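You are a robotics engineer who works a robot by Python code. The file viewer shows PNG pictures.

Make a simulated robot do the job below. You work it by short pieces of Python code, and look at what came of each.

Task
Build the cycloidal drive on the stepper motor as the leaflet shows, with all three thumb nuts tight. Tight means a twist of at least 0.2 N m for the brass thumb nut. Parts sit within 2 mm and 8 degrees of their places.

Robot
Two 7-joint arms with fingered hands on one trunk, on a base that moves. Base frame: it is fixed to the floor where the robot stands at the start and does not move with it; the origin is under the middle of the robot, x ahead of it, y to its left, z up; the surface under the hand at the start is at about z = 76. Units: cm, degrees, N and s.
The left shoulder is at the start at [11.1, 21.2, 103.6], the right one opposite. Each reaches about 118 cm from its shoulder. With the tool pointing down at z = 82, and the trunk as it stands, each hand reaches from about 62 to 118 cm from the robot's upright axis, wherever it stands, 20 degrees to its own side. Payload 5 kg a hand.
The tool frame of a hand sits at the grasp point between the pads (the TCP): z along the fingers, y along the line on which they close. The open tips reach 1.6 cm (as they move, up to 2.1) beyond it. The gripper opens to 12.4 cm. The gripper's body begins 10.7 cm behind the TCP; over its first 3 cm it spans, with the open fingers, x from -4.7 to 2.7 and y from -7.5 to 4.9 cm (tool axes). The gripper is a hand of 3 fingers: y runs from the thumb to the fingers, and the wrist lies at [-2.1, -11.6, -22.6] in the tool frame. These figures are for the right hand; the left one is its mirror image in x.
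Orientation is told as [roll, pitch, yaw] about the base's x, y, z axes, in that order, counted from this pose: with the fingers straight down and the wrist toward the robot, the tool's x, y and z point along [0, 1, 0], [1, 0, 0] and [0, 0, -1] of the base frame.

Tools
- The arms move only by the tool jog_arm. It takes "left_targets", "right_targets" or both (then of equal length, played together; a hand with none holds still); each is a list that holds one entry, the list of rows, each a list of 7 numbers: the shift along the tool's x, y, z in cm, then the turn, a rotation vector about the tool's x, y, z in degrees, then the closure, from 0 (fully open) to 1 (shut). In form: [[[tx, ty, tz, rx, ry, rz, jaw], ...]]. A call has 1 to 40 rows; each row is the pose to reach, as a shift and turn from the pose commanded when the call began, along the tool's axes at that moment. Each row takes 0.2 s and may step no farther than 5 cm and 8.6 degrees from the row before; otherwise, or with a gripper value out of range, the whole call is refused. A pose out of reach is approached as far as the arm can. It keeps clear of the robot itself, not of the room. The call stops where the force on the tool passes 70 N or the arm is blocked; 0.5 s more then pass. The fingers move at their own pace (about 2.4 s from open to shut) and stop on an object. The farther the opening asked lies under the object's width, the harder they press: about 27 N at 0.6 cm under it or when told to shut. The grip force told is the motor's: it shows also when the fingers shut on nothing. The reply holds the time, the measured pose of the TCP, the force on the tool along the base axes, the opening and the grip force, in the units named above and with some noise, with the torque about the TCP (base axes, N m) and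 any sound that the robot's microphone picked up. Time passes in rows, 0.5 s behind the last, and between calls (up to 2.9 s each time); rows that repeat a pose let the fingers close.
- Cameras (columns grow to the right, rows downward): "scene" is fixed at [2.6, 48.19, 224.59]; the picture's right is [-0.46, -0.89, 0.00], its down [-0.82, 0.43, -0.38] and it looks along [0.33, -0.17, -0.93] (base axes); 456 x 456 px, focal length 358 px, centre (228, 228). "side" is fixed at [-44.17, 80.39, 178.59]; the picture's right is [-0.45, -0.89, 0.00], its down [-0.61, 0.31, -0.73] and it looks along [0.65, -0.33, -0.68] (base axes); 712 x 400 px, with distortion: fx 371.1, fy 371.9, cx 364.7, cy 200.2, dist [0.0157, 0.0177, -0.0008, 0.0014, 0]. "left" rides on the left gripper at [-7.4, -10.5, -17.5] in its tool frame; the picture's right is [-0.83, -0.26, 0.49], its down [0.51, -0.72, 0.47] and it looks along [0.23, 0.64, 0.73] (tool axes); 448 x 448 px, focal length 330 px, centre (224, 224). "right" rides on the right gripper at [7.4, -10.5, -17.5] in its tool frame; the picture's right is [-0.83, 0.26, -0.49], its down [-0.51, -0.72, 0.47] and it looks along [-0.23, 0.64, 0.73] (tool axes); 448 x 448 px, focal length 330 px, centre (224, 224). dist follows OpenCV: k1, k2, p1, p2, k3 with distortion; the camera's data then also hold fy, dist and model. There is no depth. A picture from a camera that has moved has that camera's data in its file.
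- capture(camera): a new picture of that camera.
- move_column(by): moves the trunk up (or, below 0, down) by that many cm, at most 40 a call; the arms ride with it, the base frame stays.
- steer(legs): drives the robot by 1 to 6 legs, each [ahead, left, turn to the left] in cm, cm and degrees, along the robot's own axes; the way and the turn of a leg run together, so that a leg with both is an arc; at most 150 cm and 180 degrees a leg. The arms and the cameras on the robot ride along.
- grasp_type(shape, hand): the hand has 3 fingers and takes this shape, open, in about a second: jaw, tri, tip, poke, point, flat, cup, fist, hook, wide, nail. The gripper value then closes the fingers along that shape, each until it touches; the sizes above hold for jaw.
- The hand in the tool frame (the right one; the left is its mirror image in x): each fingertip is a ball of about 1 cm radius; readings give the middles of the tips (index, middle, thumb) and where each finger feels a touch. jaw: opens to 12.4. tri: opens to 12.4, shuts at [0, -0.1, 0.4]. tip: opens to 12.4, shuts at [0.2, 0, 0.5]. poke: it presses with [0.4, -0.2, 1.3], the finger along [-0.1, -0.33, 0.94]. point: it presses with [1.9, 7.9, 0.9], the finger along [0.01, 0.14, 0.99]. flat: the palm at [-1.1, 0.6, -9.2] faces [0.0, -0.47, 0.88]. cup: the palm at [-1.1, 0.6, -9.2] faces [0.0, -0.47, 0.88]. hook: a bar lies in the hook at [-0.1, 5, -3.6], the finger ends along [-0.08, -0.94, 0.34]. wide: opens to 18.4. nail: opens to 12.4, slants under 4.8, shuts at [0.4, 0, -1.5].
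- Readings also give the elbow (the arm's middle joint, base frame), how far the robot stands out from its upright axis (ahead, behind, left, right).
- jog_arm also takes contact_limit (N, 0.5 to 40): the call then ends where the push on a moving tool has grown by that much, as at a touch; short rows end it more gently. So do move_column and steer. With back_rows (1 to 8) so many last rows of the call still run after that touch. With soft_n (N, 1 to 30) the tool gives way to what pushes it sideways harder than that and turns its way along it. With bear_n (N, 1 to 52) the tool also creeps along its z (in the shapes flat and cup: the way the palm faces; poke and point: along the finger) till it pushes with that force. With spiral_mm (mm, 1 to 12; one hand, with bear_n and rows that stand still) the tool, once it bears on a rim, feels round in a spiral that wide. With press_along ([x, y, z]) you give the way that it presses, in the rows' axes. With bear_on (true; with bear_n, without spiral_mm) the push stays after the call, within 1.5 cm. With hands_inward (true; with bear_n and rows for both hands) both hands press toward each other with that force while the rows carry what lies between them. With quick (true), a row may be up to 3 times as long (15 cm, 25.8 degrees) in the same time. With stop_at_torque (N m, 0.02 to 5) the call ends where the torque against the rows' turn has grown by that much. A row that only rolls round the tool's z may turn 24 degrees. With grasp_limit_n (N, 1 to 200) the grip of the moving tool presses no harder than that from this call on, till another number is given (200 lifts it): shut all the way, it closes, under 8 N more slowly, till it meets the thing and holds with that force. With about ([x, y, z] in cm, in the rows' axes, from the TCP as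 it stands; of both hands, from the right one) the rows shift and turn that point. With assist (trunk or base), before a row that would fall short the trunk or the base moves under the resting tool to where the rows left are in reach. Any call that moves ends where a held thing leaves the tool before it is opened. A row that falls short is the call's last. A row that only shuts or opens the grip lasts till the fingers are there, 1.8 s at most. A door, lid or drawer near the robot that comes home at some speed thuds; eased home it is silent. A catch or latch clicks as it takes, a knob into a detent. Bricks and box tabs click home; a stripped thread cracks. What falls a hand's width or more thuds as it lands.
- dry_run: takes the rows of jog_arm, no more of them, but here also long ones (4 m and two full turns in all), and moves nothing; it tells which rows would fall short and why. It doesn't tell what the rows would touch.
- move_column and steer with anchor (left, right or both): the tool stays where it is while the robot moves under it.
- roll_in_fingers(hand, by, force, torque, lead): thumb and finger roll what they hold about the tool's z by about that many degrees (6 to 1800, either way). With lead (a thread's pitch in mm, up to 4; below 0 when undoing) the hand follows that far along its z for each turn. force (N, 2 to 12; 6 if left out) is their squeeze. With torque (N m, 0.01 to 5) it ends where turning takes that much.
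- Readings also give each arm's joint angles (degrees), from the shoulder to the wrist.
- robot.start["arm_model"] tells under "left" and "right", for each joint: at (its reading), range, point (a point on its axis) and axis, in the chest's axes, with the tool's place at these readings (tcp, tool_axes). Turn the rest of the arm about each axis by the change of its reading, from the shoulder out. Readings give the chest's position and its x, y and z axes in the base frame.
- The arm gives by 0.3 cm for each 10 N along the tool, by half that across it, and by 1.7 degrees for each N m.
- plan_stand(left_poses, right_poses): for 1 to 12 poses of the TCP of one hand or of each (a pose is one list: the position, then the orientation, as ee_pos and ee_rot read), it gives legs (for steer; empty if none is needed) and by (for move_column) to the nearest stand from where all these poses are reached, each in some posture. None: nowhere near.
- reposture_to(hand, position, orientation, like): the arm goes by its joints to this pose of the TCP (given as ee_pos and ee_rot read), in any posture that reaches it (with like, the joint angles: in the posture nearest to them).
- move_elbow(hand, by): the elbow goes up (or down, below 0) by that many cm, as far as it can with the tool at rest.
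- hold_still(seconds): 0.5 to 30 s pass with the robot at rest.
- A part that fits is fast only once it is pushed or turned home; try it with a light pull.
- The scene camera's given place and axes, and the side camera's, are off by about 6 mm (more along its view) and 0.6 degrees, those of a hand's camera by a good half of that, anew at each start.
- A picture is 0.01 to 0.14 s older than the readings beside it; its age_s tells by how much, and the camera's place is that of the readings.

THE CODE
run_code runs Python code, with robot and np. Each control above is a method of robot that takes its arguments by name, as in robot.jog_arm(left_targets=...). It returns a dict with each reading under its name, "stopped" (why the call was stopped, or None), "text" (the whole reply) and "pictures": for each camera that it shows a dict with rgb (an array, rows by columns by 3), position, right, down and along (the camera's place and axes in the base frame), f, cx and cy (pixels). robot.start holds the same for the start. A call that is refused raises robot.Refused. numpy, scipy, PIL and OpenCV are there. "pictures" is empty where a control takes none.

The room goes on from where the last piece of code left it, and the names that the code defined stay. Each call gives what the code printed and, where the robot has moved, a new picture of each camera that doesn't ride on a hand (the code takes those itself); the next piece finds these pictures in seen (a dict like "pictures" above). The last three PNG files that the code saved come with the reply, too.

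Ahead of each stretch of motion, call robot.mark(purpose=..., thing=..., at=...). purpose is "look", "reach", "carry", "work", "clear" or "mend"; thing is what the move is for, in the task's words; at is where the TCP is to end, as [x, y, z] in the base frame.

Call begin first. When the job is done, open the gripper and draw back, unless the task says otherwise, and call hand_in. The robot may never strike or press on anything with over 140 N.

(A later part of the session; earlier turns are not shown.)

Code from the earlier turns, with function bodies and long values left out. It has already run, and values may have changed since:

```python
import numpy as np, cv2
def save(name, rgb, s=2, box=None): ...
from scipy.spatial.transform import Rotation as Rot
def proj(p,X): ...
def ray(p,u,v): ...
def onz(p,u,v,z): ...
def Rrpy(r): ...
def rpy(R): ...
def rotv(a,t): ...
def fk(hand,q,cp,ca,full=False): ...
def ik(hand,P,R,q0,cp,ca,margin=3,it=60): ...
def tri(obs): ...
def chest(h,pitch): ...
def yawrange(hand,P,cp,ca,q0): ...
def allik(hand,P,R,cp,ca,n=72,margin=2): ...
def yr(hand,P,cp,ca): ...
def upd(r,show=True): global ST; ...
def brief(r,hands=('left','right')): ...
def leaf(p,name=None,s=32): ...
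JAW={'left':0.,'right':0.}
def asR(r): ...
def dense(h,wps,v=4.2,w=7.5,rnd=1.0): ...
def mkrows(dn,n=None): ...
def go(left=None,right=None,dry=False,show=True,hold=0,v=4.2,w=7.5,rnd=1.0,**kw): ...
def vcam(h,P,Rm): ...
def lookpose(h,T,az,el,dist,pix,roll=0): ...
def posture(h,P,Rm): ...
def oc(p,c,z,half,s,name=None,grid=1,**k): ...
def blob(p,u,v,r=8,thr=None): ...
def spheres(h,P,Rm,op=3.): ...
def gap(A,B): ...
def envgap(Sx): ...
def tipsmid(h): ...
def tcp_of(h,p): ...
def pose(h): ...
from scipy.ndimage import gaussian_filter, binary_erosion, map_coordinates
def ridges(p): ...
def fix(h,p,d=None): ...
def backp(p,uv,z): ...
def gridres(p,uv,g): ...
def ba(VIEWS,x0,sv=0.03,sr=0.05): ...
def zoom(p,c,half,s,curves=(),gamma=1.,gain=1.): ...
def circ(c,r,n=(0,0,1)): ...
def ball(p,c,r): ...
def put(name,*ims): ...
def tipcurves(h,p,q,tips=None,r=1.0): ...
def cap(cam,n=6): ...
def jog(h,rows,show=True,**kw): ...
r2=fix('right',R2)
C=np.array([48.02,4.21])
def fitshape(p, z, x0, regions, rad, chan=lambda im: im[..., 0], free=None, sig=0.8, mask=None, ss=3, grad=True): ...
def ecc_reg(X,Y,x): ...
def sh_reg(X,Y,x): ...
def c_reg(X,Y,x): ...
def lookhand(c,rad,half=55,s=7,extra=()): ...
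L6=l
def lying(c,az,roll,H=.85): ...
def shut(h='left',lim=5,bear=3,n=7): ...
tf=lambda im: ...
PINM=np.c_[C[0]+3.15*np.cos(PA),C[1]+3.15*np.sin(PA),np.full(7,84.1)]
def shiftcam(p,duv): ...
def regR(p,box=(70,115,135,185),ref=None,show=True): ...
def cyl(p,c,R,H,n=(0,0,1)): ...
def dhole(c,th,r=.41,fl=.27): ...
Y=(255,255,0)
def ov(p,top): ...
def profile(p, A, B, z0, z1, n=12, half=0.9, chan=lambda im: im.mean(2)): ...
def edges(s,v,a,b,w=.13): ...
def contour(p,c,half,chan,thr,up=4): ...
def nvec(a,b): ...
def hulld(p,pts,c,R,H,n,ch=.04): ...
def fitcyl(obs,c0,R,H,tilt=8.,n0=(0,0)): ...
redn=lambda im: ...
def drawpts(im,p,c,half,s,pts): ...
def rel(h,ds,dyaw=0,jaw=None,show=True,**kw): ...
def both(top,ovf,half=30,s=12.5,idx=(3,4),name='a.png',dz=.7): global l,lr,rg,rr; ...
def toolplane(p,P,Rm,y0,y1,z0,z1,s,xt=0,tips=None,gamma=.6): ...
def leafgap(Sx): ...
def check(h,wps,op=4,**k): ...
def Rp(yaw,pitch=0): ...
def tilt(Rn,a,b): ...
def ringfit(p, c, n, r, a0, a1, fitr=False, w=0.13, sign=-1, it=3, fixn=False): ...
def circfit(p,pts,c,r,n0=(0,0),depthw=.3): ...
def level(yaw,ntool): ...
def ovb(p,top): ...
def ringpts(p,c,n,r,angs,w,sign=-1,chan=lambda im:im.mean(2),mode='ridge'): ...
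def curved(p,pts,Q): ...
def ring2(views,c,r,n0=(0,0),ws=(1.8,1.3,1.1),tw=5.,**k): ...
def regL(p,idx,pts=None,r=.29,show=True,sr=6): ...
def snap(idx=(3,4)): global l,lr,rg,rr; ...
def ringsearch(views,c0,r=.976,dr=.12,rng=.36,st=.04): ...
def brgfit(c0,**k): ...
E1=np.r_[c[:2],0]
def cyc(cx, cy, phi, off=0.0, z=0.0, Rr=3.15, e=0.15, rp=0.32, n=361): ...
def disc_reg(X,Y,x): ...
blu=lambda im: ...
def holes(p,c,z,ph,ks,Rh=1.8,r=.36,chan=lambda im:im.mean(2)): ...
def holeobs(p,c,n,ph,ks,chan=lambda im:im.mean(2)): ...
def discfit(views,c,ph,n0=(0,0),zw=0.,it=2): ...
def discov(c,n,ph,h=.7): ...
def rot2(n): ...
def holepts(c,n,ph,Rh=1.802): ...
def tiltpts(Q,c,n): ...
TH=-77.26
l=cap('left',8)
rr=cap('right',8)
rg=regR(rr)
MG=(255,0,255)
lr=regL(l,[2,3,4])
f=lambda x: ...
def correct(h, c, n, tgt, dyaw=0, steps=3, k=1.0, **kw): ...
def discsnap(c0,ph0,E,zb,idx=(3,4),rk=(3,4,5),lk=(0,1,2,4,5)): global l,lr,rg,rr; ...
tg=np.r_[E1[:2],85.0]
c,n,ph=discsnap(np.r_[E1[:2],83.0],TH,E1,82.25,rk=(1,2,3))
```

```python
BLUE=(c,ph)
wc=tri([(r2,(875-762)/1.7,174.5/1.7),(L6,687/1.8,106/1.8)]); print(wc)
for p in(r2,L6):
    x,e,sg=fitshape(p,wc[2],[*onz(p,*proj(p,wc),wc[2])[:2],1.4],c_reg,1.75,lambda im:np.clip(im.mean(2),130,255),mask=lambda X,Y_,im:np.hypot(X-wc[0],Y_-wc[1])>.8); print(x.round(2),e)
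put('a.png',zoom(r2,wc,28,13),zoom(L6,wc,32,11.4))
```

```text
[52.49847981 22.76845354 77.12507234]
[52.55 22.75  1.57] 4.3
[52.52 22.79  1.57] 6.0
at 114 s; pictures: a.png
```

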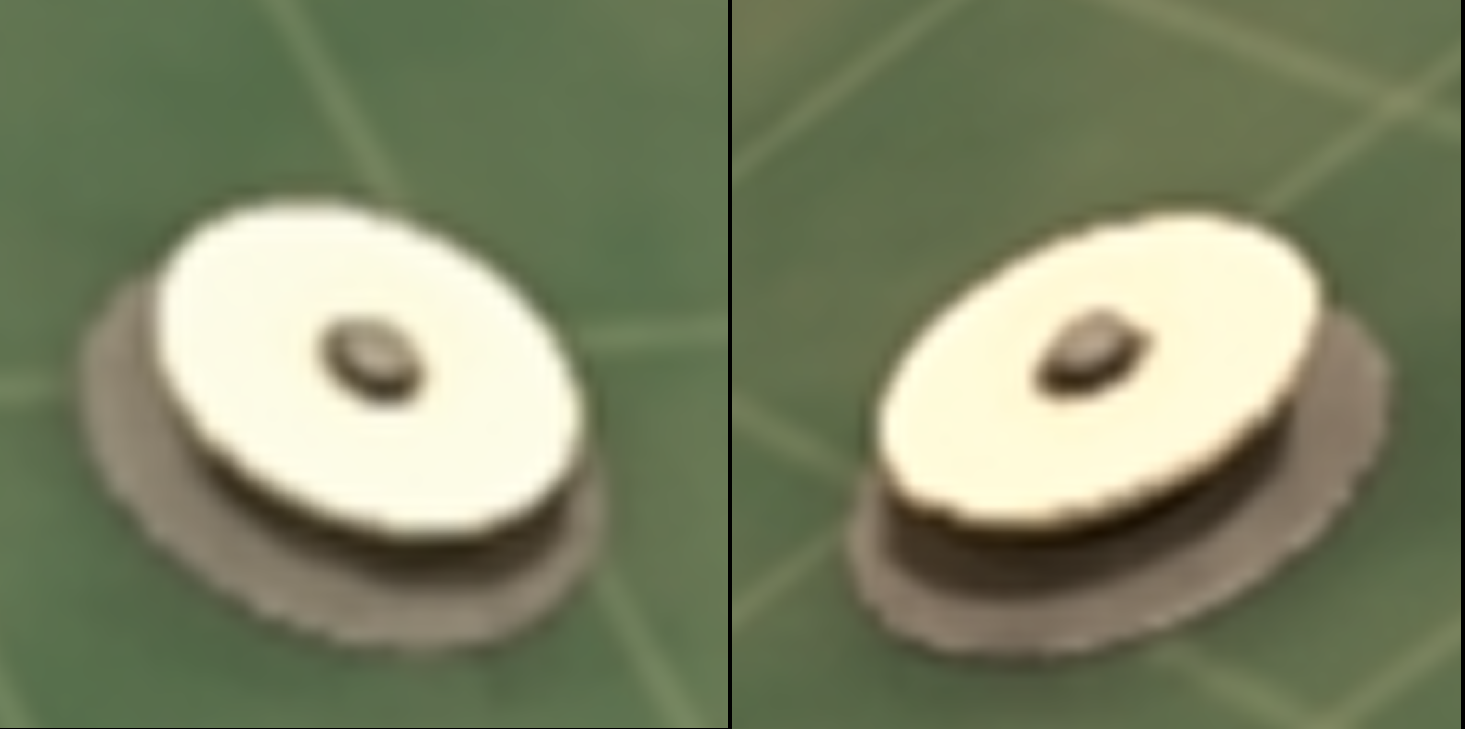

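```python
Pn,Rn=pose('left'); wc=np.array([52.52,22.77,77.1])
robot.mark(purpose='reach',thing='white spacer',at=[52.9,22.6,76.3])
Rl=Rp(-77,0); P=np.r_[wc[:2],78.2]-Rl@[-.4,-.12,0]
Lw=[(Pn+[0,0,1.5],None,.6,1.2),(Pn+[.3,1,4.2],Rl,.65,2),([52.3,19,87.3],Rl,.72,3),(P+[0,0,3],Rl,.72,3),(P,Rl,.72,1.5)]
check('left',Lw,5)
r=go(Lw)
l,im=lookhand(wc,1.53,half=60,s=6.5)
x,e,sg=fitshape(l,wc[2],[*wc[:2],1.5],c_reg,1.8,lambda im:np.clip(im.mean(2),110,255),mask=lambda X,Y_,im:np.hypot(X-wc[0],Y_-wc[1])>.8); print(x.round(2),e)
put('a.png',im,oc(l,wc,wc[2],2.6,150,marks=[(*x[:2],x[2])],gamma=.7))
```

```text
rows 15 leaflet gap 7.7 other hand 4.7
t 117.7 stopped: None
  left [52.97, 22.85, 78.23] [-0.2, 0.1, -76.9] F [-0.5, 1.0, -1.2] T [0.0, -0.03, 0.01] w 3.58 g 0.1 q [65.3, 41.6, -39.5, 95.3, 79.5, -73.8, -45.0] el [14.28, 56.09, 95.11]
  | left joints allow a turn about the tool's z of: [150.0, -130.0]
tcp [52.94 22.8  78.14] [ -0.2    0.09 -77.04] tips [[-0.43, 2.76, -1.41], [1.25, -0.38, -5.7], [-0.31, -2.91, -1.61]] thing in tool [-0.41 -0.06  1.04]
[52.41 22.81  1.55] 25.5
at 118 s; pictures: scene, side, a.png
```

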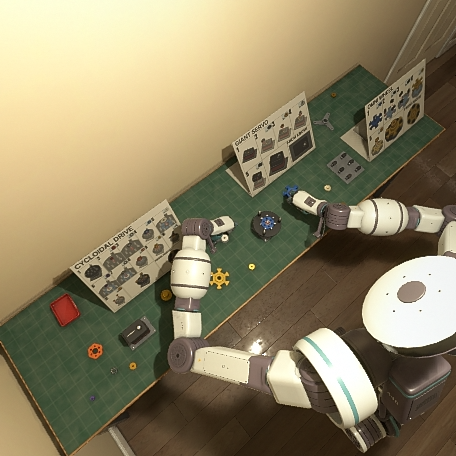

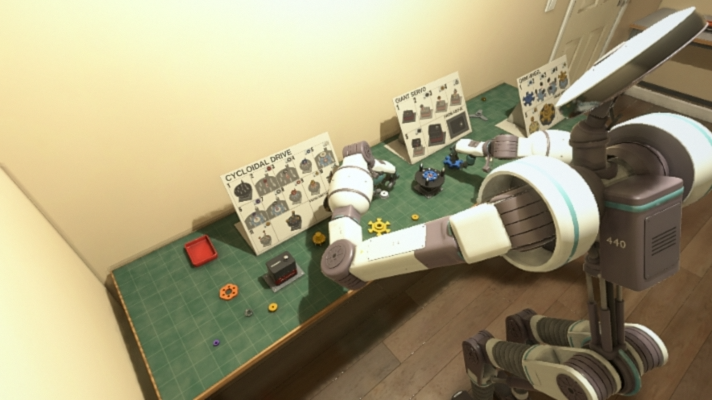

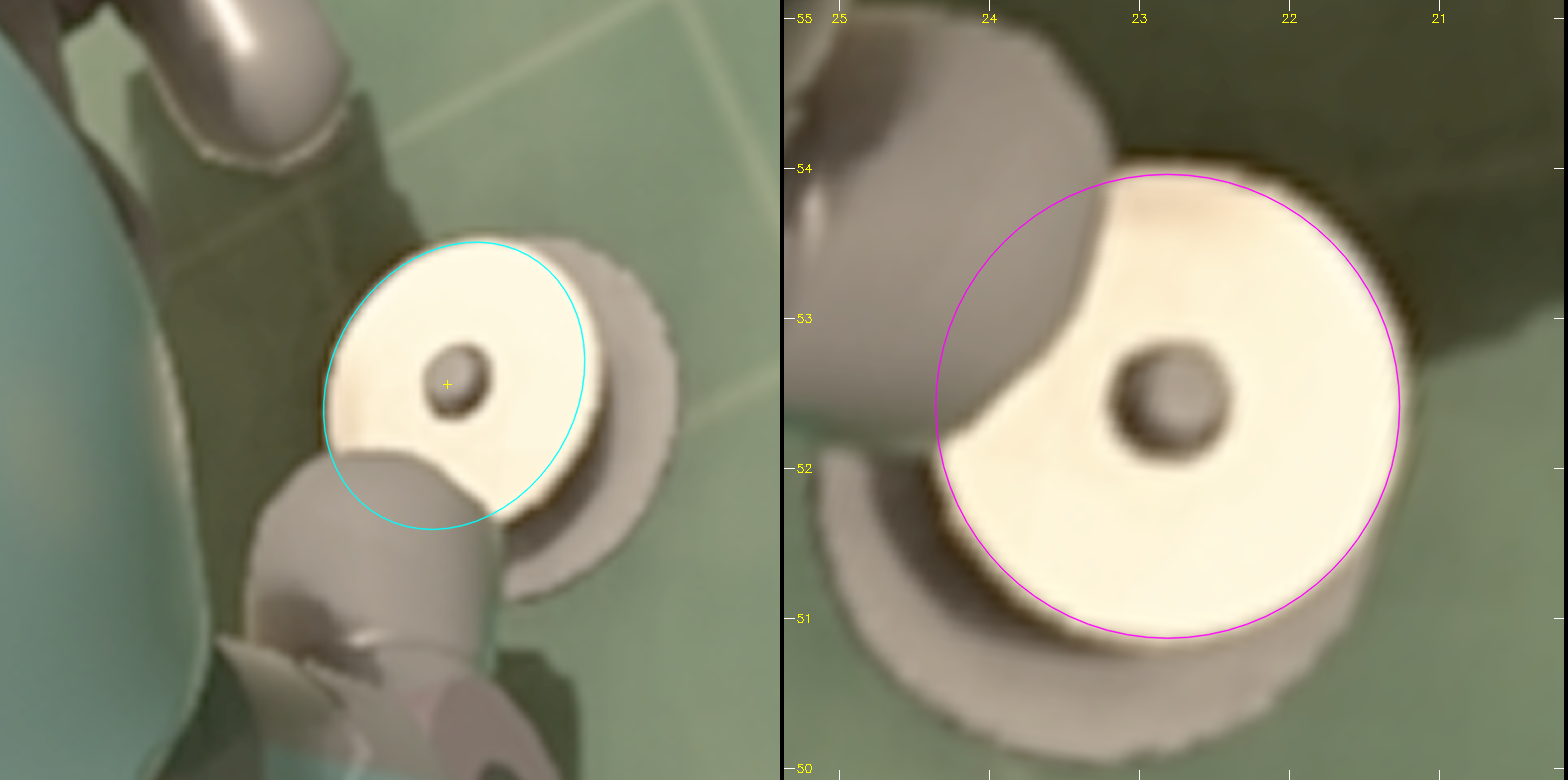

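```python
wc=np.array([52.43,22.8,77.1]); Pn,Rn=pose('left'); P=np.r_[wc[:2],0]-Rn@[-.42,-.1,0]; P[2]=76.22; d=P-Pn; print(d)
r=rel('left',[d*[.7,.7,.3],d*[1,1,.62],d*[1,1,.88],d],contact_limit=2.5)
def washer(p,c,z=None):
    z=c[2] if z is None else z
    x,e,sg=fitshape(p,z,[*c[:2],.41],c_reg,.75,lambda im:np.clip(im.mean(2),150,235),grad=False); return np.array([x[0],x[1],z])
l,im=lookhand(wc,1.57,half=60,s=6.5); w2=washer(l,wc); Pn,Rn=pose('left'); print(w2,(Rn.T@(w2-Pn)).round(2)); put('a.png',im)
```

```text
[-0.07819993 -0.00358799 -1.91738623]
t 119.0 stopped: None
  left [53.01, 22.71, 76.18] [-0.2, 0.0, -76.9] F [0.4, 0.5, -0.2] T [-0.01, -0.04, 0.01] w 3.58 g 0.1 q [64.2, 41.2, -39.8, 94.1, 79.0, -72.6, -46.3] el [13.71, 55.67, 94.36]
  | left joints allow a turn about the tool's z of: [150.0, -180.0]
tcp [53.   22.76 76.3 ] [-1.800e-01  3.000e-02 -7.687e+01] tips [[-0.43, 2.76, -1.41], [1.25, -0.38, -5.7], [-0.31, -2.91, -1.61]] thing in tool [-0.55 -0.17 -0.8 ]
[52.63278794 22.72659441 77.1       ] [-0.37 -0.05 -0.8 ]
at 119 s; pictures: scene, side, a.png
```

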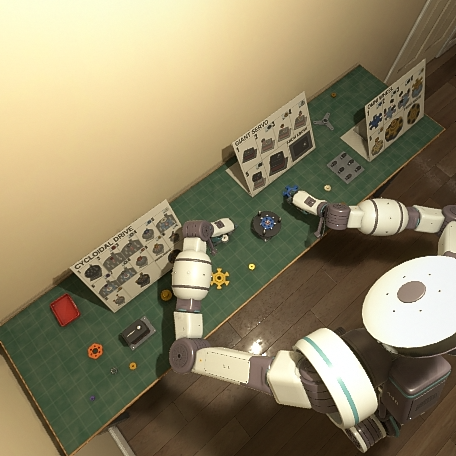

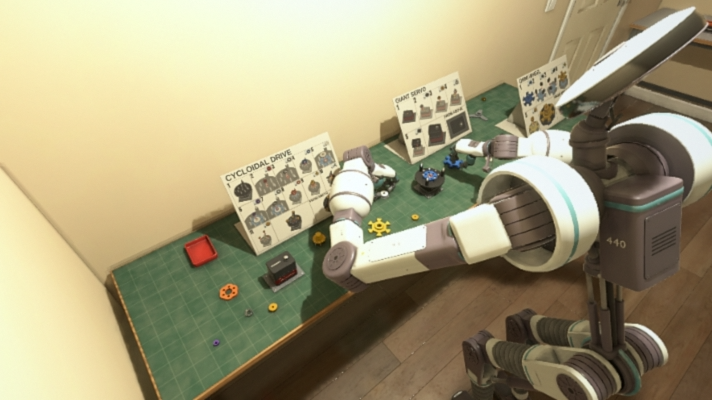

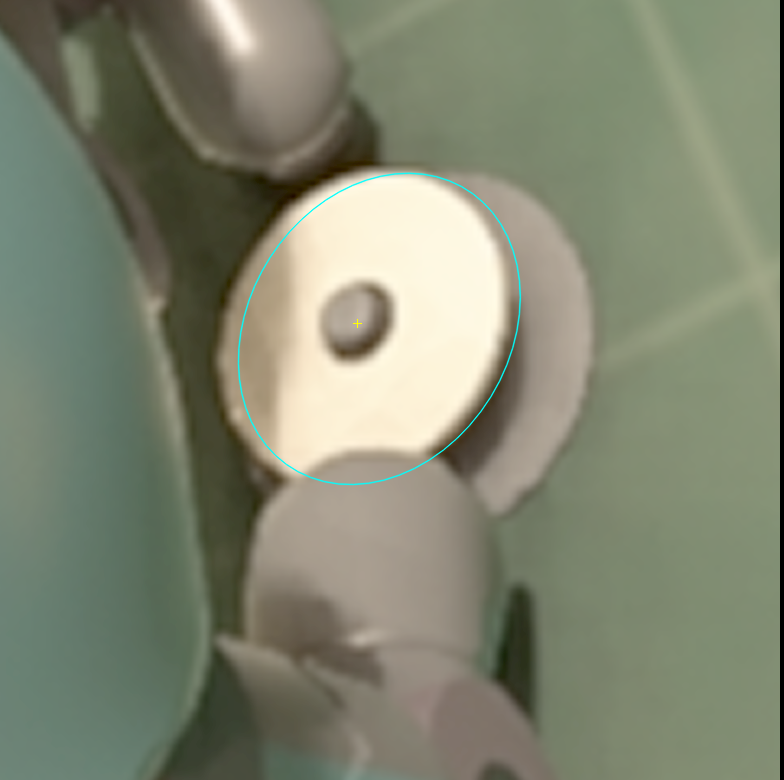

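```python
r=shut(lim=3,bear=0,n=8); print(r['left_fingertips'])
l,im=lookhand(w2,1.57,half=60,s=6.5); w2=washer(l,w2); Pn,Rn=pose('left'); print(w2,(Rn.T@(w2-Pn)).round(2)); put('a.png',im)
```

```text
t 121.4 stopped: None
  left [52.85, 22.85, 76.24] [-0.1, 0.0, -76.9] F [0.6, -0.1, 1.8] T [0.02, -0.04, 0.02] w 2.31 g 2.8 q [64.2, 41.2, -39.8, 94.2, 79.0, -72.6, -46.3] el [13.71, 55.67, 94.36]
  | left_mean force: [-0.21, 0.0, 0.99]
  | left_touch: [[-0.39, 1.34, -0.74], -, [-0.49, -1.65, -0.78]]
  | right_mean force: [-0.14, 0.18, -0.01]
  | left joints allow a turn about the tool's z of: [150.0, -180.0]
[[-0.53, 1.88, -1.53], [1.3, -0.41, -6.41], [-0.36, -2.43, -1.64]]
tcp [53.   22.81 76.28] [-1.000e-02  2.000e-02 -7.687e+01] tips [[-0.53, 1.88, -1.53], [1.3, -0.41, -6.41], [-0.36, -2.43, -1.64]] thing in tool [-0.38 -0.   -0.82]
[52.55934084 22.87172567 77.1       ] [-0.41 -0.16 -0.82]
at 121 s; pictures: scene, side, a.png
```

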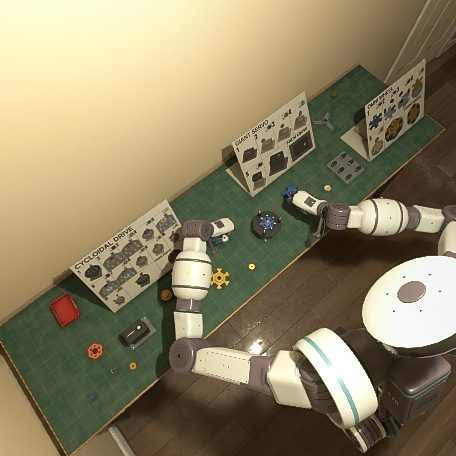

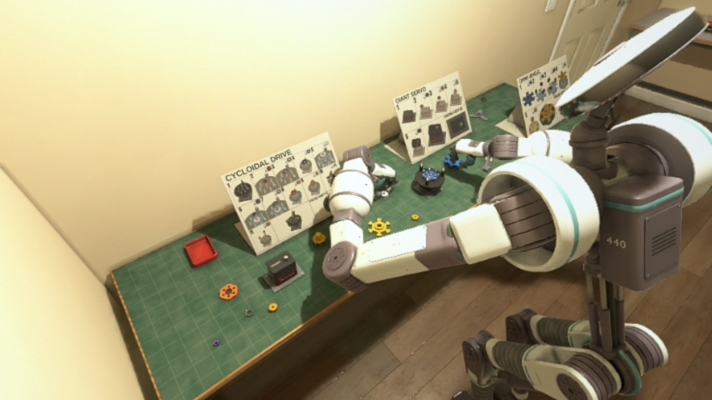

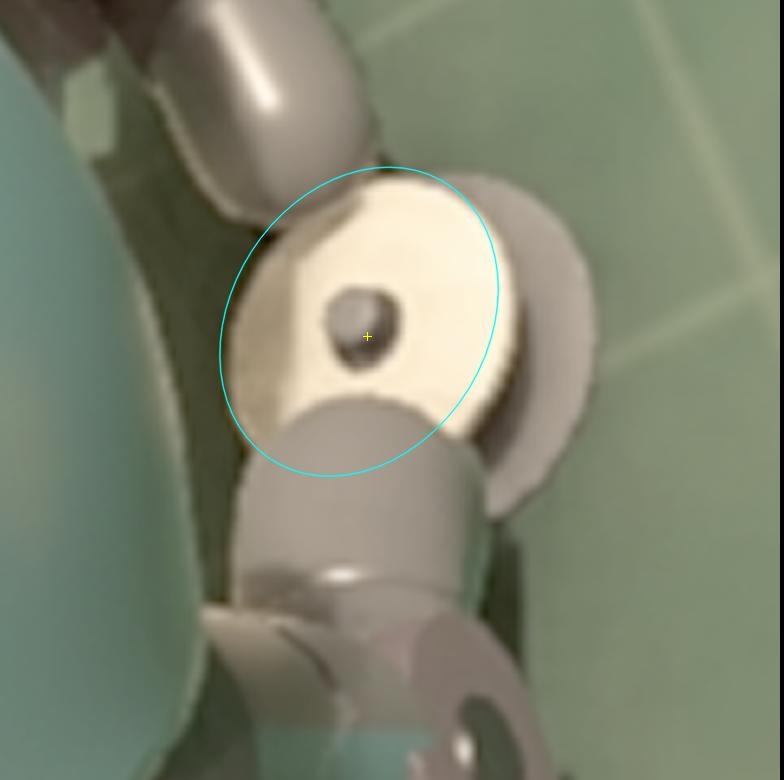

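```python
robot.mark(purpose='carry',thing='white spacer',at=[48.4,4,84])
r=jog('left',[[0,0,-z,0,0,0,1] for z in(.05,.12,.2,.32,.5,.7,.7)]); print(r['left_fingertips'])
Pn,Rn=pose('left'); la=l
l,im=lookhand(Pn+Rn@[-.41,-.16,-.8],1.57,half=45,s=8.5); put('a.png',im)
```

```text
t 122.9 stopped: None
  left [52.97, 22.87, 77.01] [-0.1, 0.0, -76.9] F [0.5, 0.2, 0.7] T [-0.03, -0.01, 0.0] w 2.24 g 2.9 q [64.6, 41.4, -39.6, 94.6, 79.1, -73.0, -45.8] el [13.98, 56.27, 94.02]
  | left_touch: [[-0.38, 1.33, -0.65], -, [-0.49, -1.59, -0.82]]
  | left joints allow a turn about the tool's z of: [150.0, -130.0]
[[-0.47, 2.05, -1.5], [1.3, -0.41, -6.41], [-0.3, -2.31, -1.64]]
tcp [52.95 22.88 77.01] [ -0.13   0.1  -77.03] tips [[-0.47, 2.05, -1.5], [1.3, -0.41, -6.41], [-0.3, -2.31, -1.64]] thing in tool [-0.41 -0.16 -0.8 ]
at 123 s; pictures: scene, side, a.png
```

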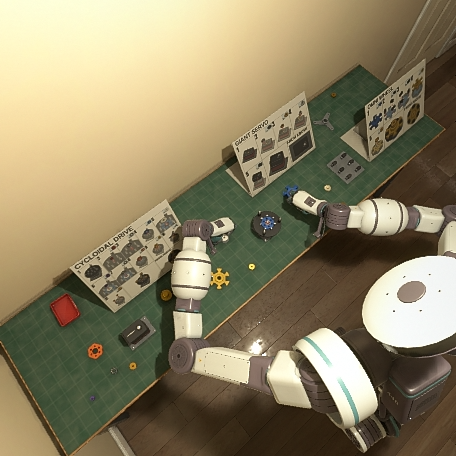

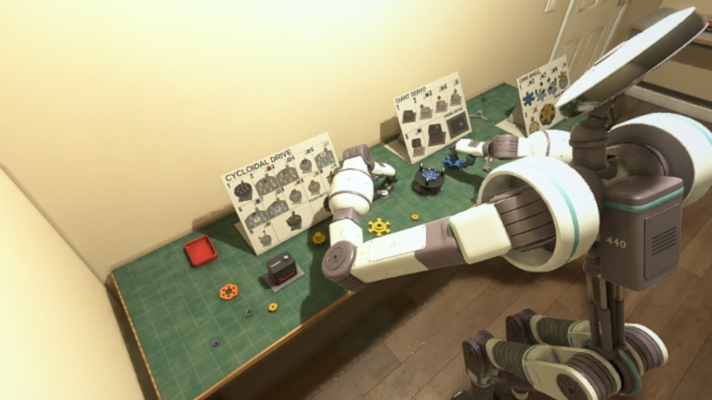

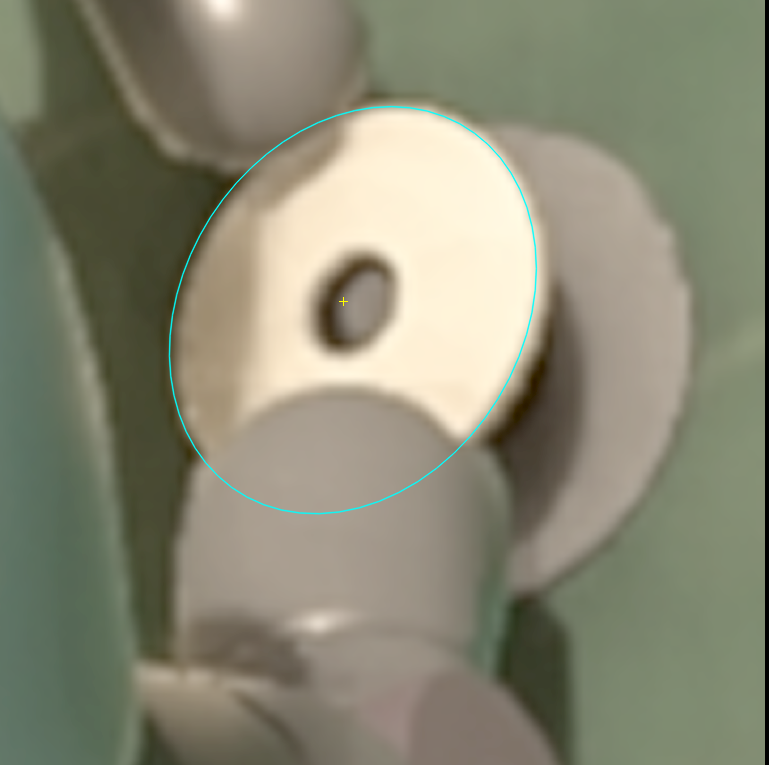

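```python
la=l
r=jog('left',[[0,0,-z,0,0,0,1] for z in np.linspace(.1,.8,8)]); print(r['left_fingertips'])
l=cap('left',8); Pn,Rn=pose('left')
for p in(la,l):
    P_,R_=tcp_of('left',p); w=washer(p,P_+R_@[-.41,-.16,-.78]); print(proj(p,w).round(2))
put('a.png',zoom(la,(218,281),32,11.5,gamma=1.3),zoom(l,(218,281),32,11.5,gamma=1.3))
```

```text
t 124.8 stopped: None
  left [53.1, 22.69, 77.81] [-0.1, 0.1, -76.9] F [-0.7, -1.0, -0.2] T [-0.01, -0.01, 0.02] w 2.24 g 2.5 q [65.1, 41.5, -39.5, 95.0, 79.3, -73.6, -45.3] el [14.16, 55.77, 94.54]
  | left_touch: [[-0.33, 1.31, -0.75], -, [-0.5, -1.58, -0.83]]
  | left joints allow a turn about the tool's z of: [150.0, -130.0]
[[-0.47, 2.05, -1.5], [1.3, -0.41, -6.41], [-0.3, -2.31, -1.64]]
[218.33 285.62]
[218.32 285.61]
at 125 s; pictures: scene, side, a.png
```

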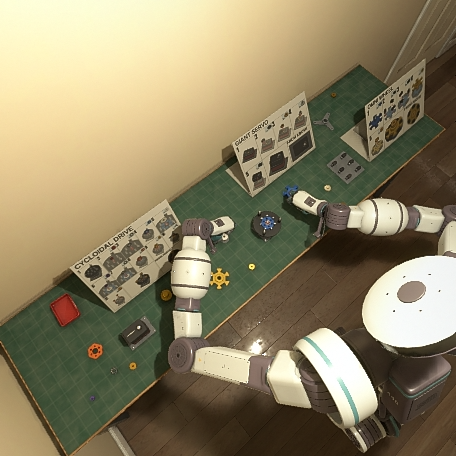

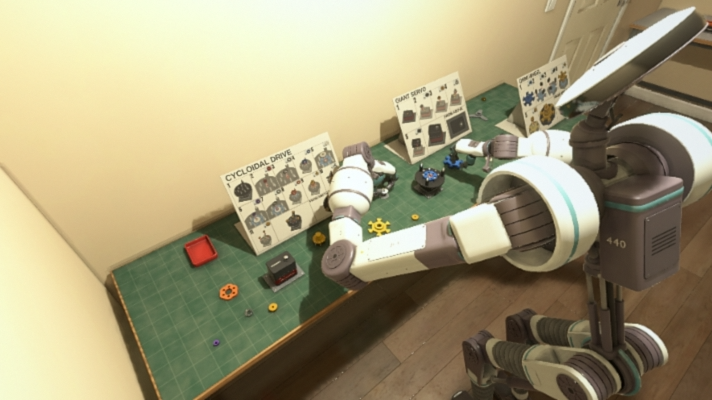

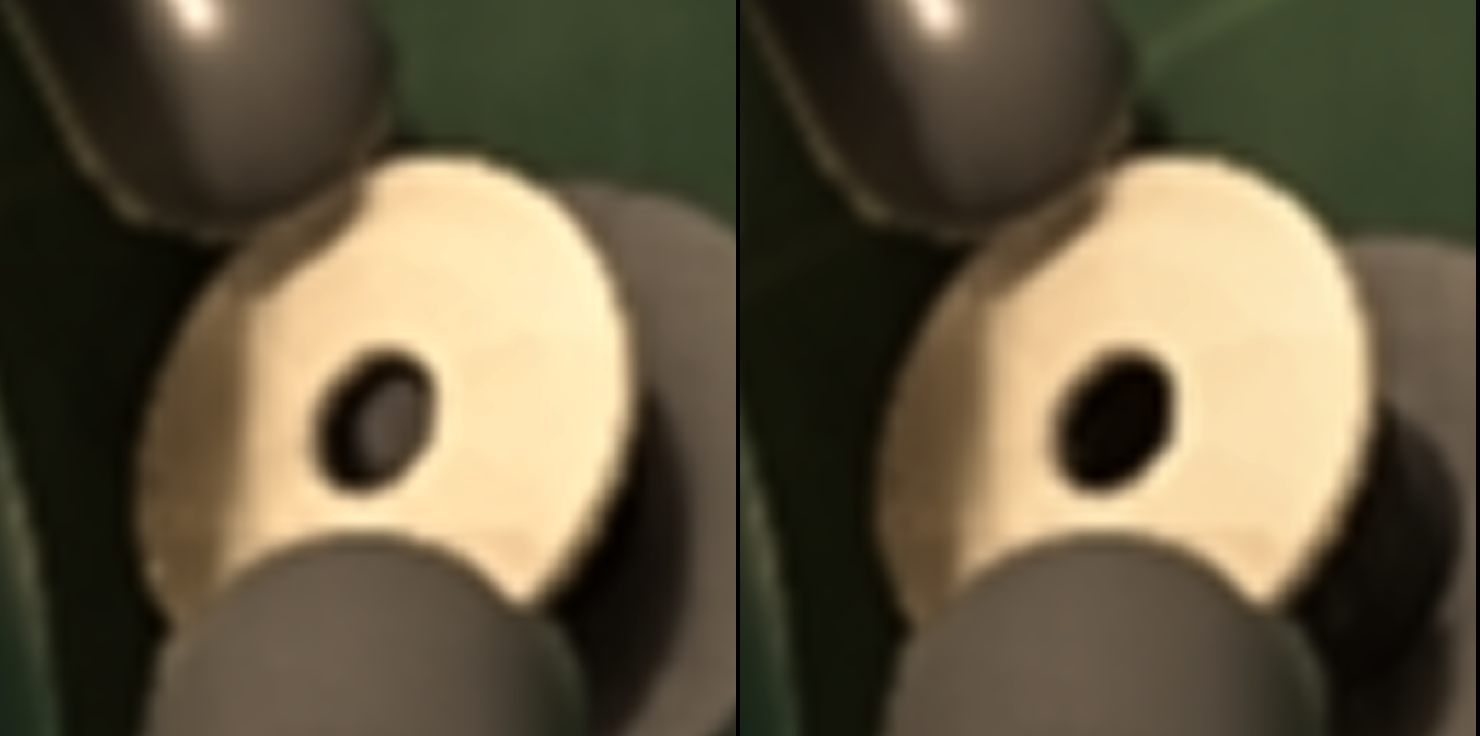

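```python
cw=np.array([-.40,-.14,-.74]); S0=np.r_[C+[.015,-.02],83.93]
Rl=Rp(-77.3,-13); P=np.r_[S0[:2],84.8]-Rl@cw
Lw=[([52.8,22,84],Rp(-77,-3),None,2.),([51,15,88.3],Rp(-77.3,-9)),(P+[.3,1.2,3.9],Rl),(P+[0,0,2],Rl,None,1.5),(P,Rl,None,1.1)]
check('left',Lw,2)
r=go(Lw,v=2.8,w=5)
l=cap('left',8); rr=cap('right',8); lr=regL(l,[3,4]); rg=regR(rr); Pn,Rn=tcp_of('left',l); c=Pn+Rn@cw; n=-Rn[:,2]; print(c)
wov=lambda c,n:[circ(c,1.56,n),circ(c,.41,n),(dhole(S0,-77.3,.375,.225),Y)]+[(circ(T,.32),MG) for T in PINM]
put('a.png',*[zoom(p,c-[0,0,.5],60,6.2,wov(c,n),gamma=.8) for p in(lr,rg)])
```

```text
rows 14 leaflet gap 7.6 other hand 6.4
t 128.4 stopped: None
  left [48.38, 4.0, 84.03] [0.1, -13.4, -77.2] F [0.2, -0.2, -0.1] T [0.0, 0.0, 0.01] w 2.24 g 3.0 q [63.6, 32.2, -40.9, 106.4, 74.1, -66.0, -31.3] el [16.05, 49.34, 90.4]
  | left_touch: [[-0.29, 1.28, -0.72], -, [-0.49, -1.66, -0.84]]
  | left joints allow a turn about the tool's z of: [170.0, -140.0]
left shifts [[-1.77, -0.72], [-1.12, -0.43]]
right shift [ 0.78 -0.65] 0.7
[48.0909994   4.12123921 84.77340744]
at 128 s; pictures: scene, side, a.png
```

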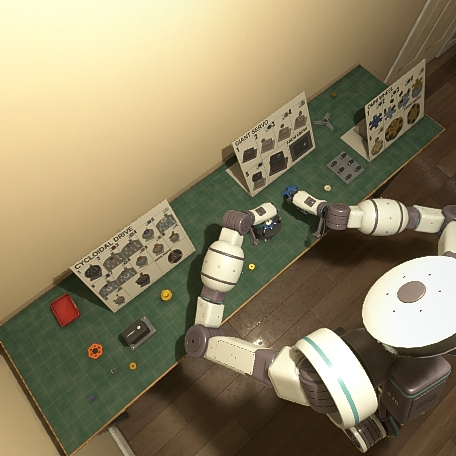

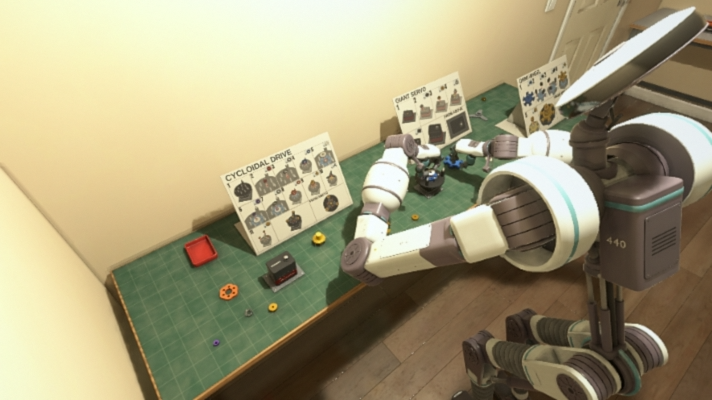

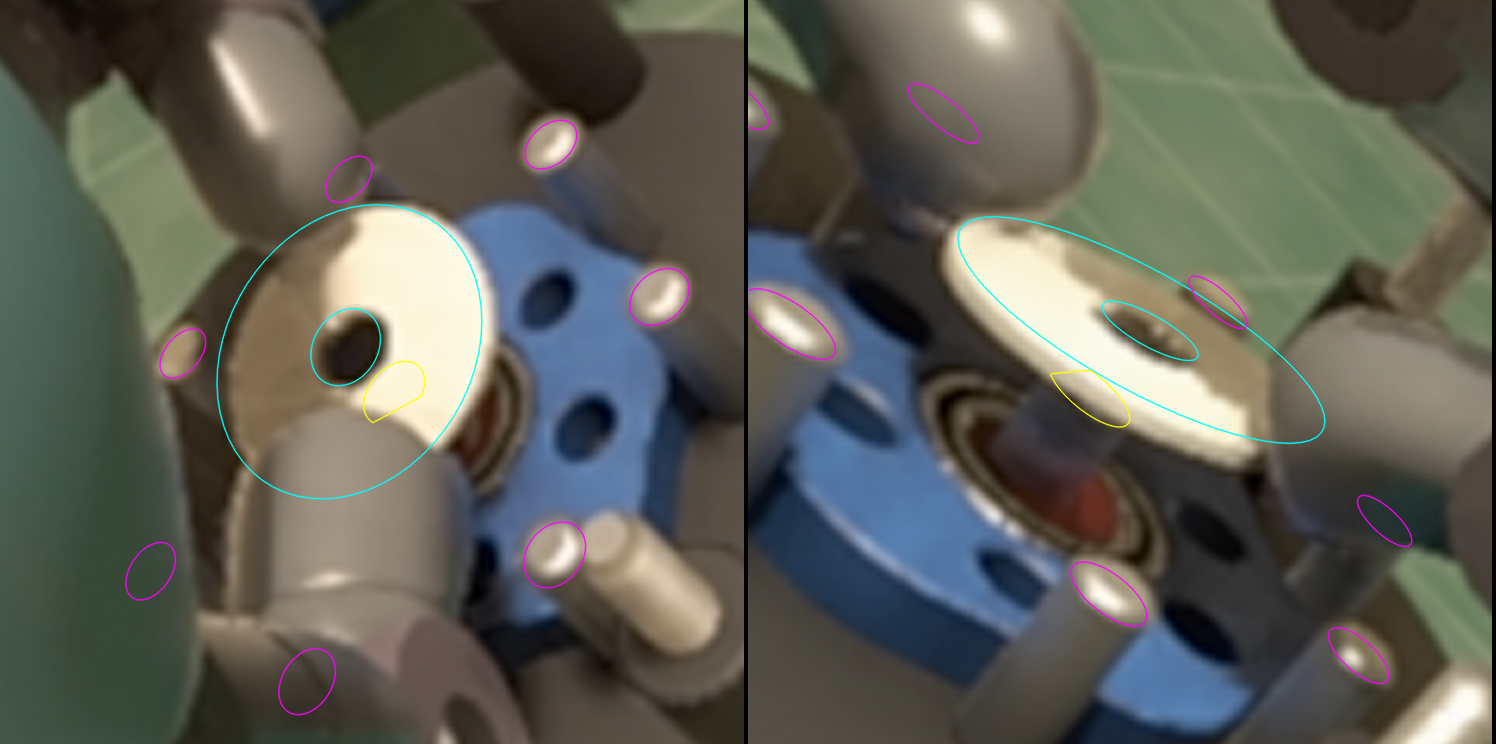

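```python
def holeimg(p,c0,n,r=.41,sr=6):
    # centre of a dark hole in a bright face, in pixels
    I=np.clip(p['rgb'].astype(float).mean(2),60,150); a=proj(p,np.vstack([circ(c0,r*k,n)[:-1:2] for k in(.5,.75)])); b=proj(p,np.vstack([circ(c0,r*k,n)[:-1:2] for k in(1.2,1.45)]))
    sc=lambda d:map_coordinates(I,(b+d-.5).T[::-1],order=1).mean()-map_coordinates(I,(a+d-.5).T[::-1],order=1).mean()
    G=np.array([(u,v) for u in np.arange(-sr,sr+.1,.5) for v in np.arange(-sr,sr+.1,.5)]); d=G[np.argmax([sc(g) for g in G])]
    G=d+np.array([(u,v) for u in np.arange(-.6,.61,.1) for v in np.arange(-.6,.61,.1)]); d=G[np.argmax([sc(g) for g in G])]
    return proj(p,c0)+d
def wsnap(c0,new=True):
    if new: snap()
    n=-tcp_of('left',l)[1][:,2]; a,b=holeimg(lr,c0,n),holeimg(rg,c0,n); c=tri([(lr,*a),(rg,*b)]); print('hole',c.round(3),'res',(proj(lr,c)-a).round(2),(proj(rg,c)-b).round(2),'offset',(c-n*.1-S0).round(3))
    put('a.png',*[zoom(p,c-[0,0,.3],45,8.3,wov(c,n),gamma=.8) for p in(lr,rg)]); return c,n
c,n=wsnap(c,False)
```

```text
hole [48.068  4.103 84.685] res [-0.42 -0.22] [-0.57  0.1 ] offset [ 0.039 -0.11   0.658]
at 128 s; pictures: a.png
```

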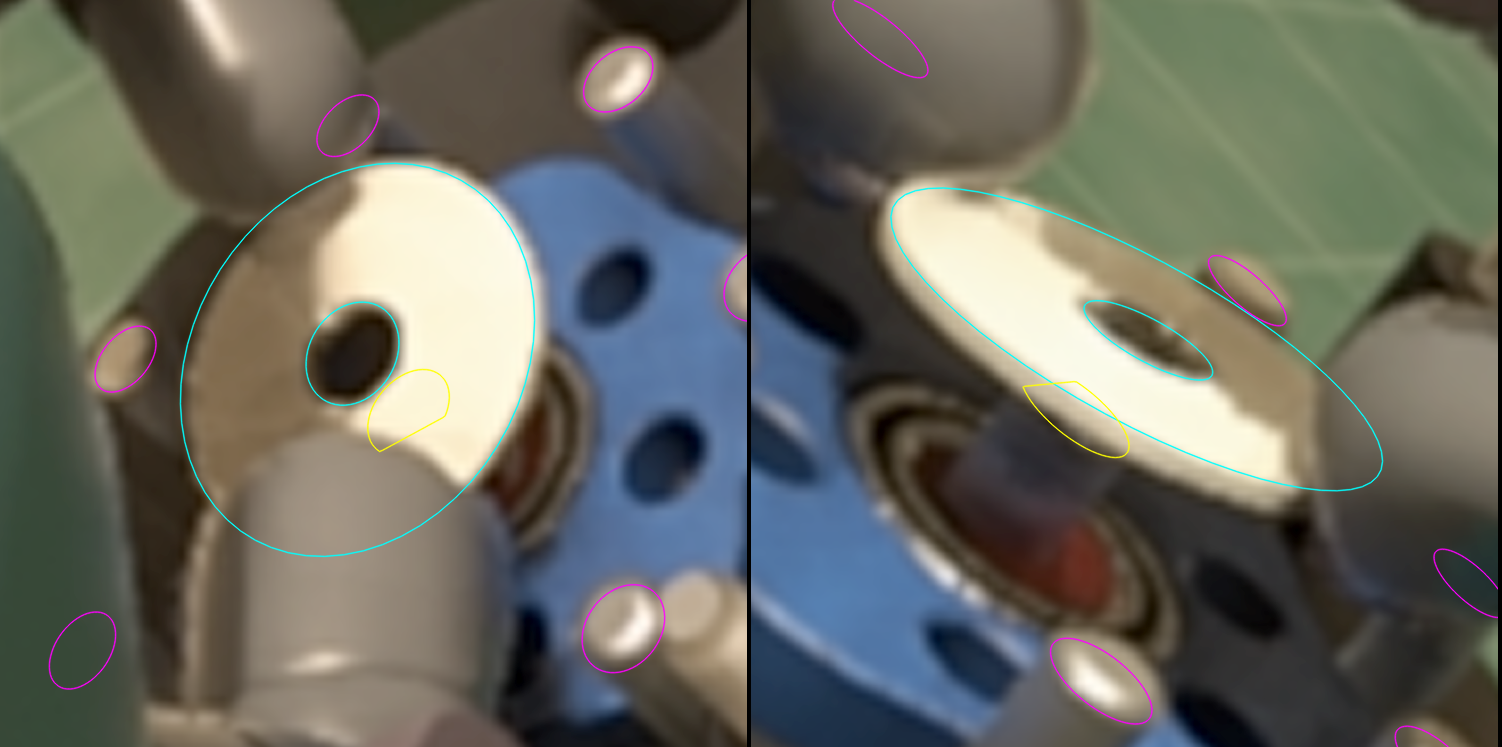

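```python
r=rel('left',[[-.04,.06,-.2],[-.06,.09,-.45]],show=False)
c,n=wsnap(c+[-.04,.09,-.45])
```

```text
left shifts [[-1.62, -1.56], [-0.85, -1.29]]
right shift [ 0.85 -0.81] 0.66
tcp [48.39  3.82 83.75] [  0.22 -13.34 -77.22]
hole [47.939  4.036 84.34 ] res [-0.57 -0.3 ] [-0.77  0.14] offset [-0.091 -0.176  0.312]
at 129 s; pictures: scene, side, a.png
```

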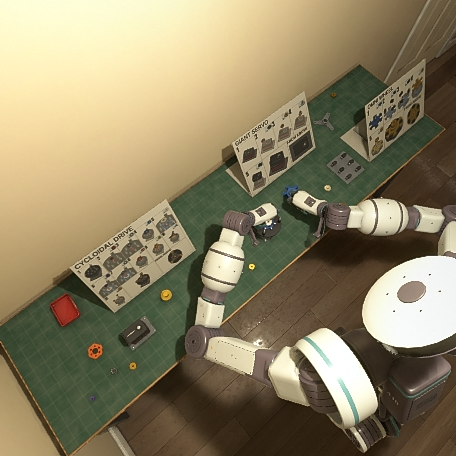

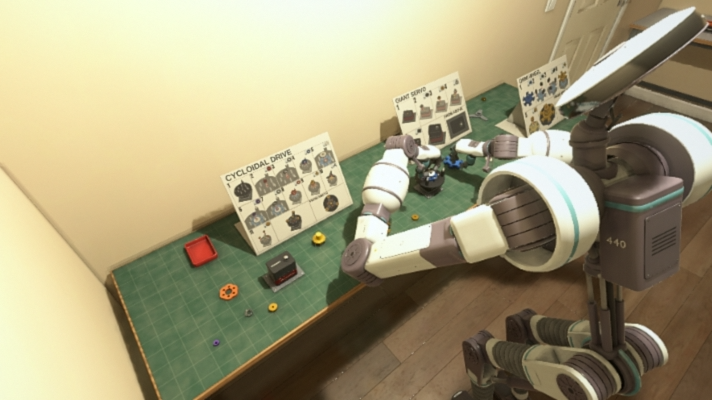

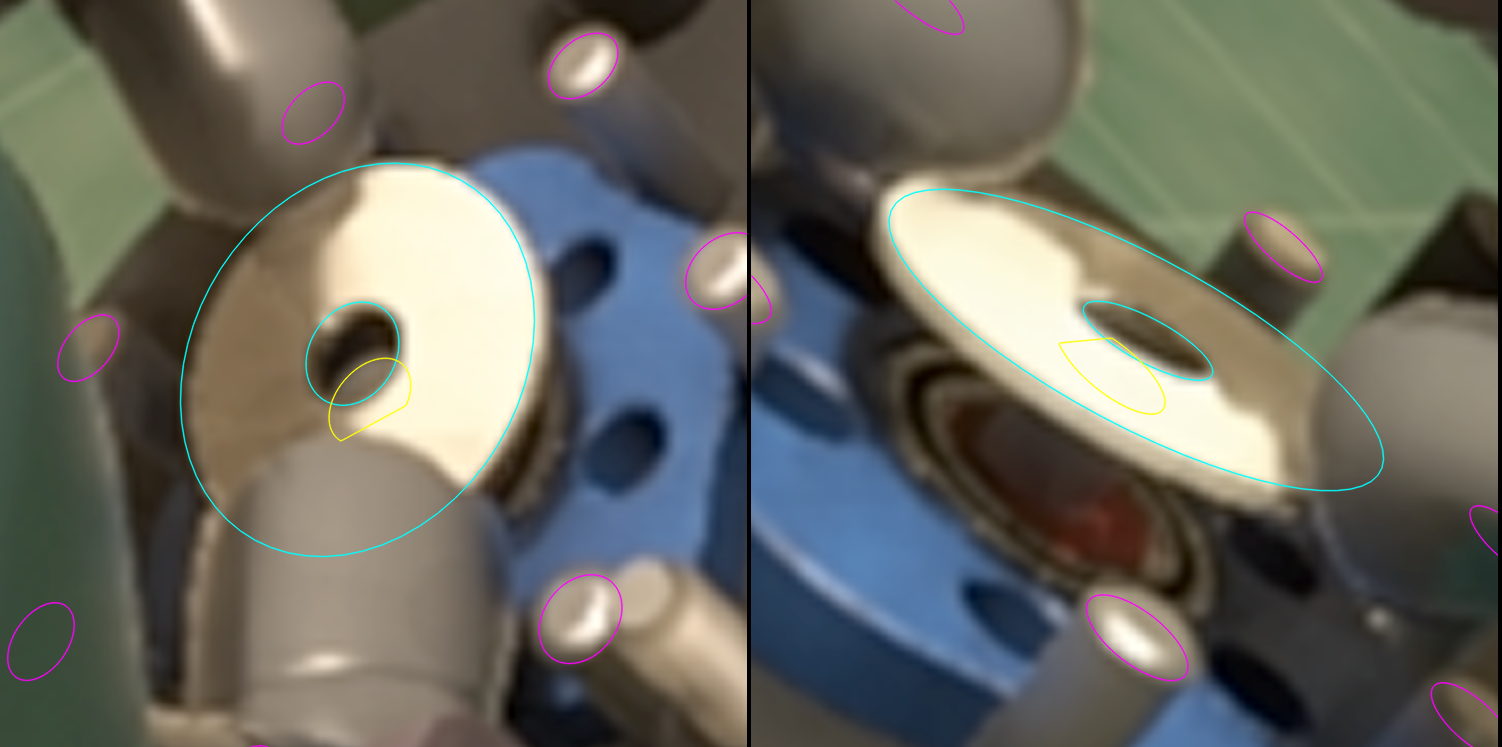

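```python
brief(r,['left']); print(r['left_fingertips'])
```

```text
t 129.1 stopped: None
  left [48.29, 3.97, 83.77] [0.1, -13.4, -77.2] F [-0.1, -0.1, 0.4] T [0.01, -0.03, 0.02] w 2.24 g 3.2 q [63.3, 32.2, -41.0, 106.5, 73.8, -65.8, -31.4] el [15.57, 49.63, 90.39]
  | left_touch: [[-0.3, 1.34, -0.67], -, [-0.21, -1.92, -0.9]]
  | left joints allow a turn about the tool's z of: [170.0, -120.0]
[[-0.47, 2.05, -1.5], [1.3, -0.41, -6.41], [-0.3, -2.31, -1.64]]
at 129 s; pictures: none, as the robot has not moved
```

```python
r=correct('left',c,np.array([0,0,1.]),c+[.08,.16,-.08],dyaw=3,steps=2)
c,n=wsnap(c+[.08,.16,-.08])
```

```text
t 129.9 stopped: None
  left [48.42, 4.22, 83.52] [0.0, -13.3, -74.4] F [-0.8, -0.1, -0.1] T [0.02, -0.04, 0.02] w 2.24 g 3.1 q [62.5, 32.6, -40.7, 107.5, 71.6, -64.9, -28.4] el [15.54, 50.15, 90.08]
  | left_touch: [[-0.28, 1.32, -0.76], -, [-0.17, -1.89, -0.96]]
  | left joints allow a turn about the tool's z of: [170.0, -140.0]
left shifts [[-1.03, -1.85], [-0.41, -1.43]]
right shift [ 0.64 -0.54] 0.68
tcp [48.43  4.09 83.64] [ 5.000e-02 -1.325e+01 -7.450e+01]
hole [48.012  4.343 84.258] res [-0.13 -0.07] [-0.18  0.03] offset [-0.017  0.131  0.231]
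at 130 s; pictures: scene, side, a.png
```

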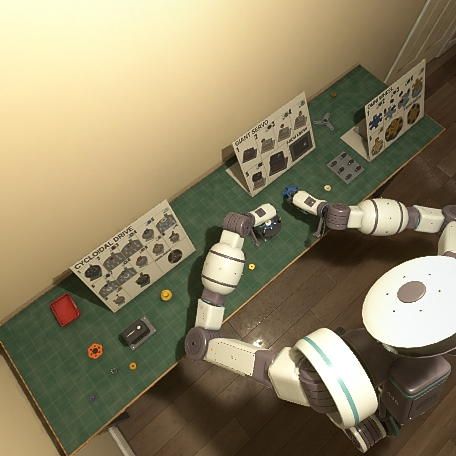

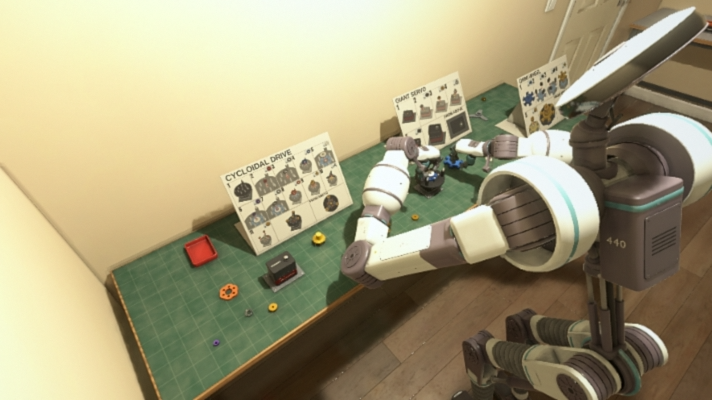

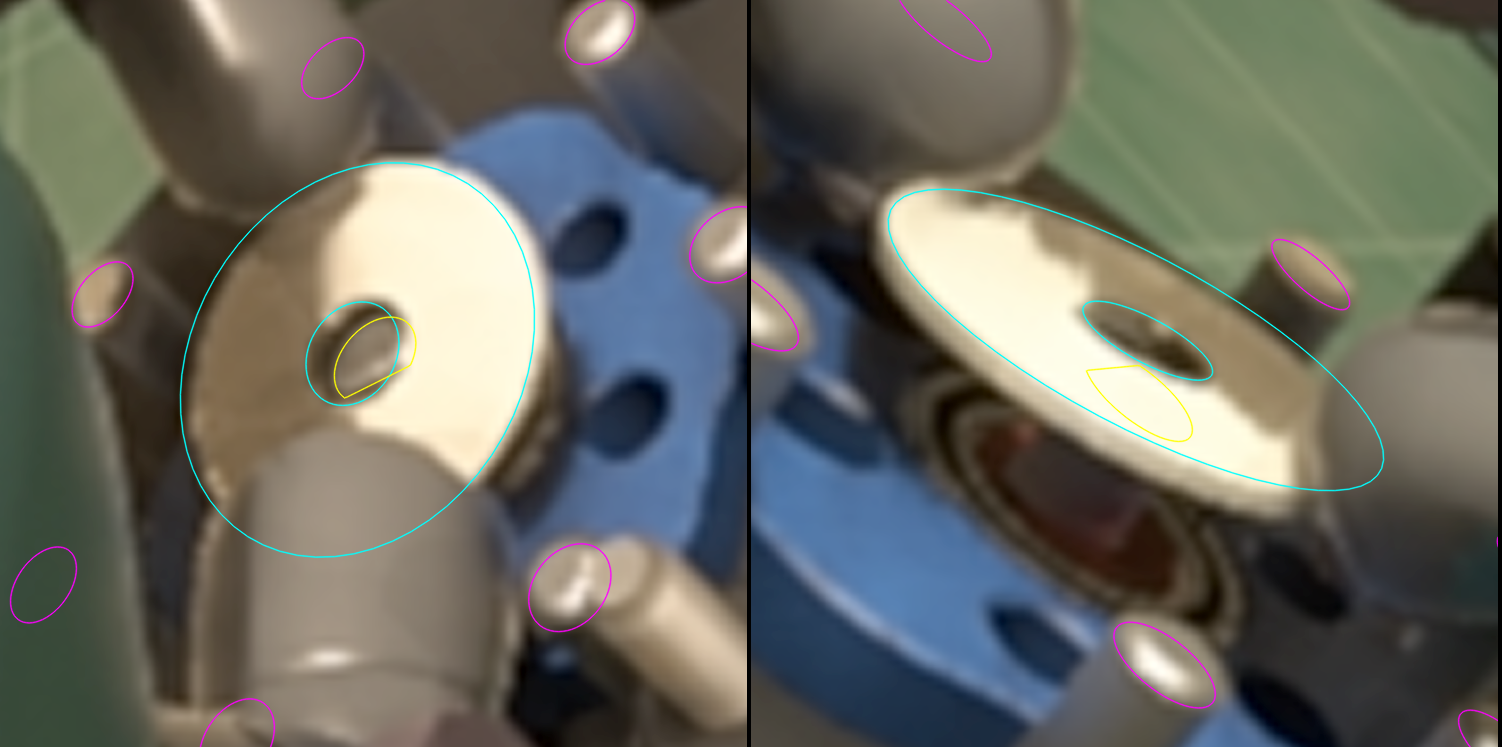

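```python
Pn,Rn=pose('left'); nn=rotv(Rn[:,0],np.radians(-5))@[0,0,1.]
r=correct('left',c,nn,c+[.02,-.09,-.08],dyaw=1,steps=2)
c,n=wsnap(c+[.02,-.09,-.08])
```

```text
t 130.9 stopped: None
  left [48.44, 4.2, 83.48] [0.1, -8.1, -73.4] F [0.1, 0.4, -0.2] T [-0.04, 0.03, 0.0] w 2.24 g 2.5 q [65.1, 31.9, -43.0, 107.6, 67.9, -68.9, -23.8] el [16.78, 49.29, 91.1]
  | left_touch: [[-0.27, 1.33, -0.71], -, [-0.52, -1.6, -0.8]]
  | left joints allow a turn about the tool's z of: [170.0, -110.0]
left shifts [[-1.02, 0.42], [-0.12, 0.75]]
right shift [ 0.86 -0.42] 0.68
tcp [48.48  4.17 83.51] [  0.21  -8.1  -73.36]
hole [47.997  4.194 84.235] res [-0.25 -0.14] [-0.34  0.04] offset [-0.034 -0.009  0.206]
at 131 s; pictures: scene, side, a.png
```

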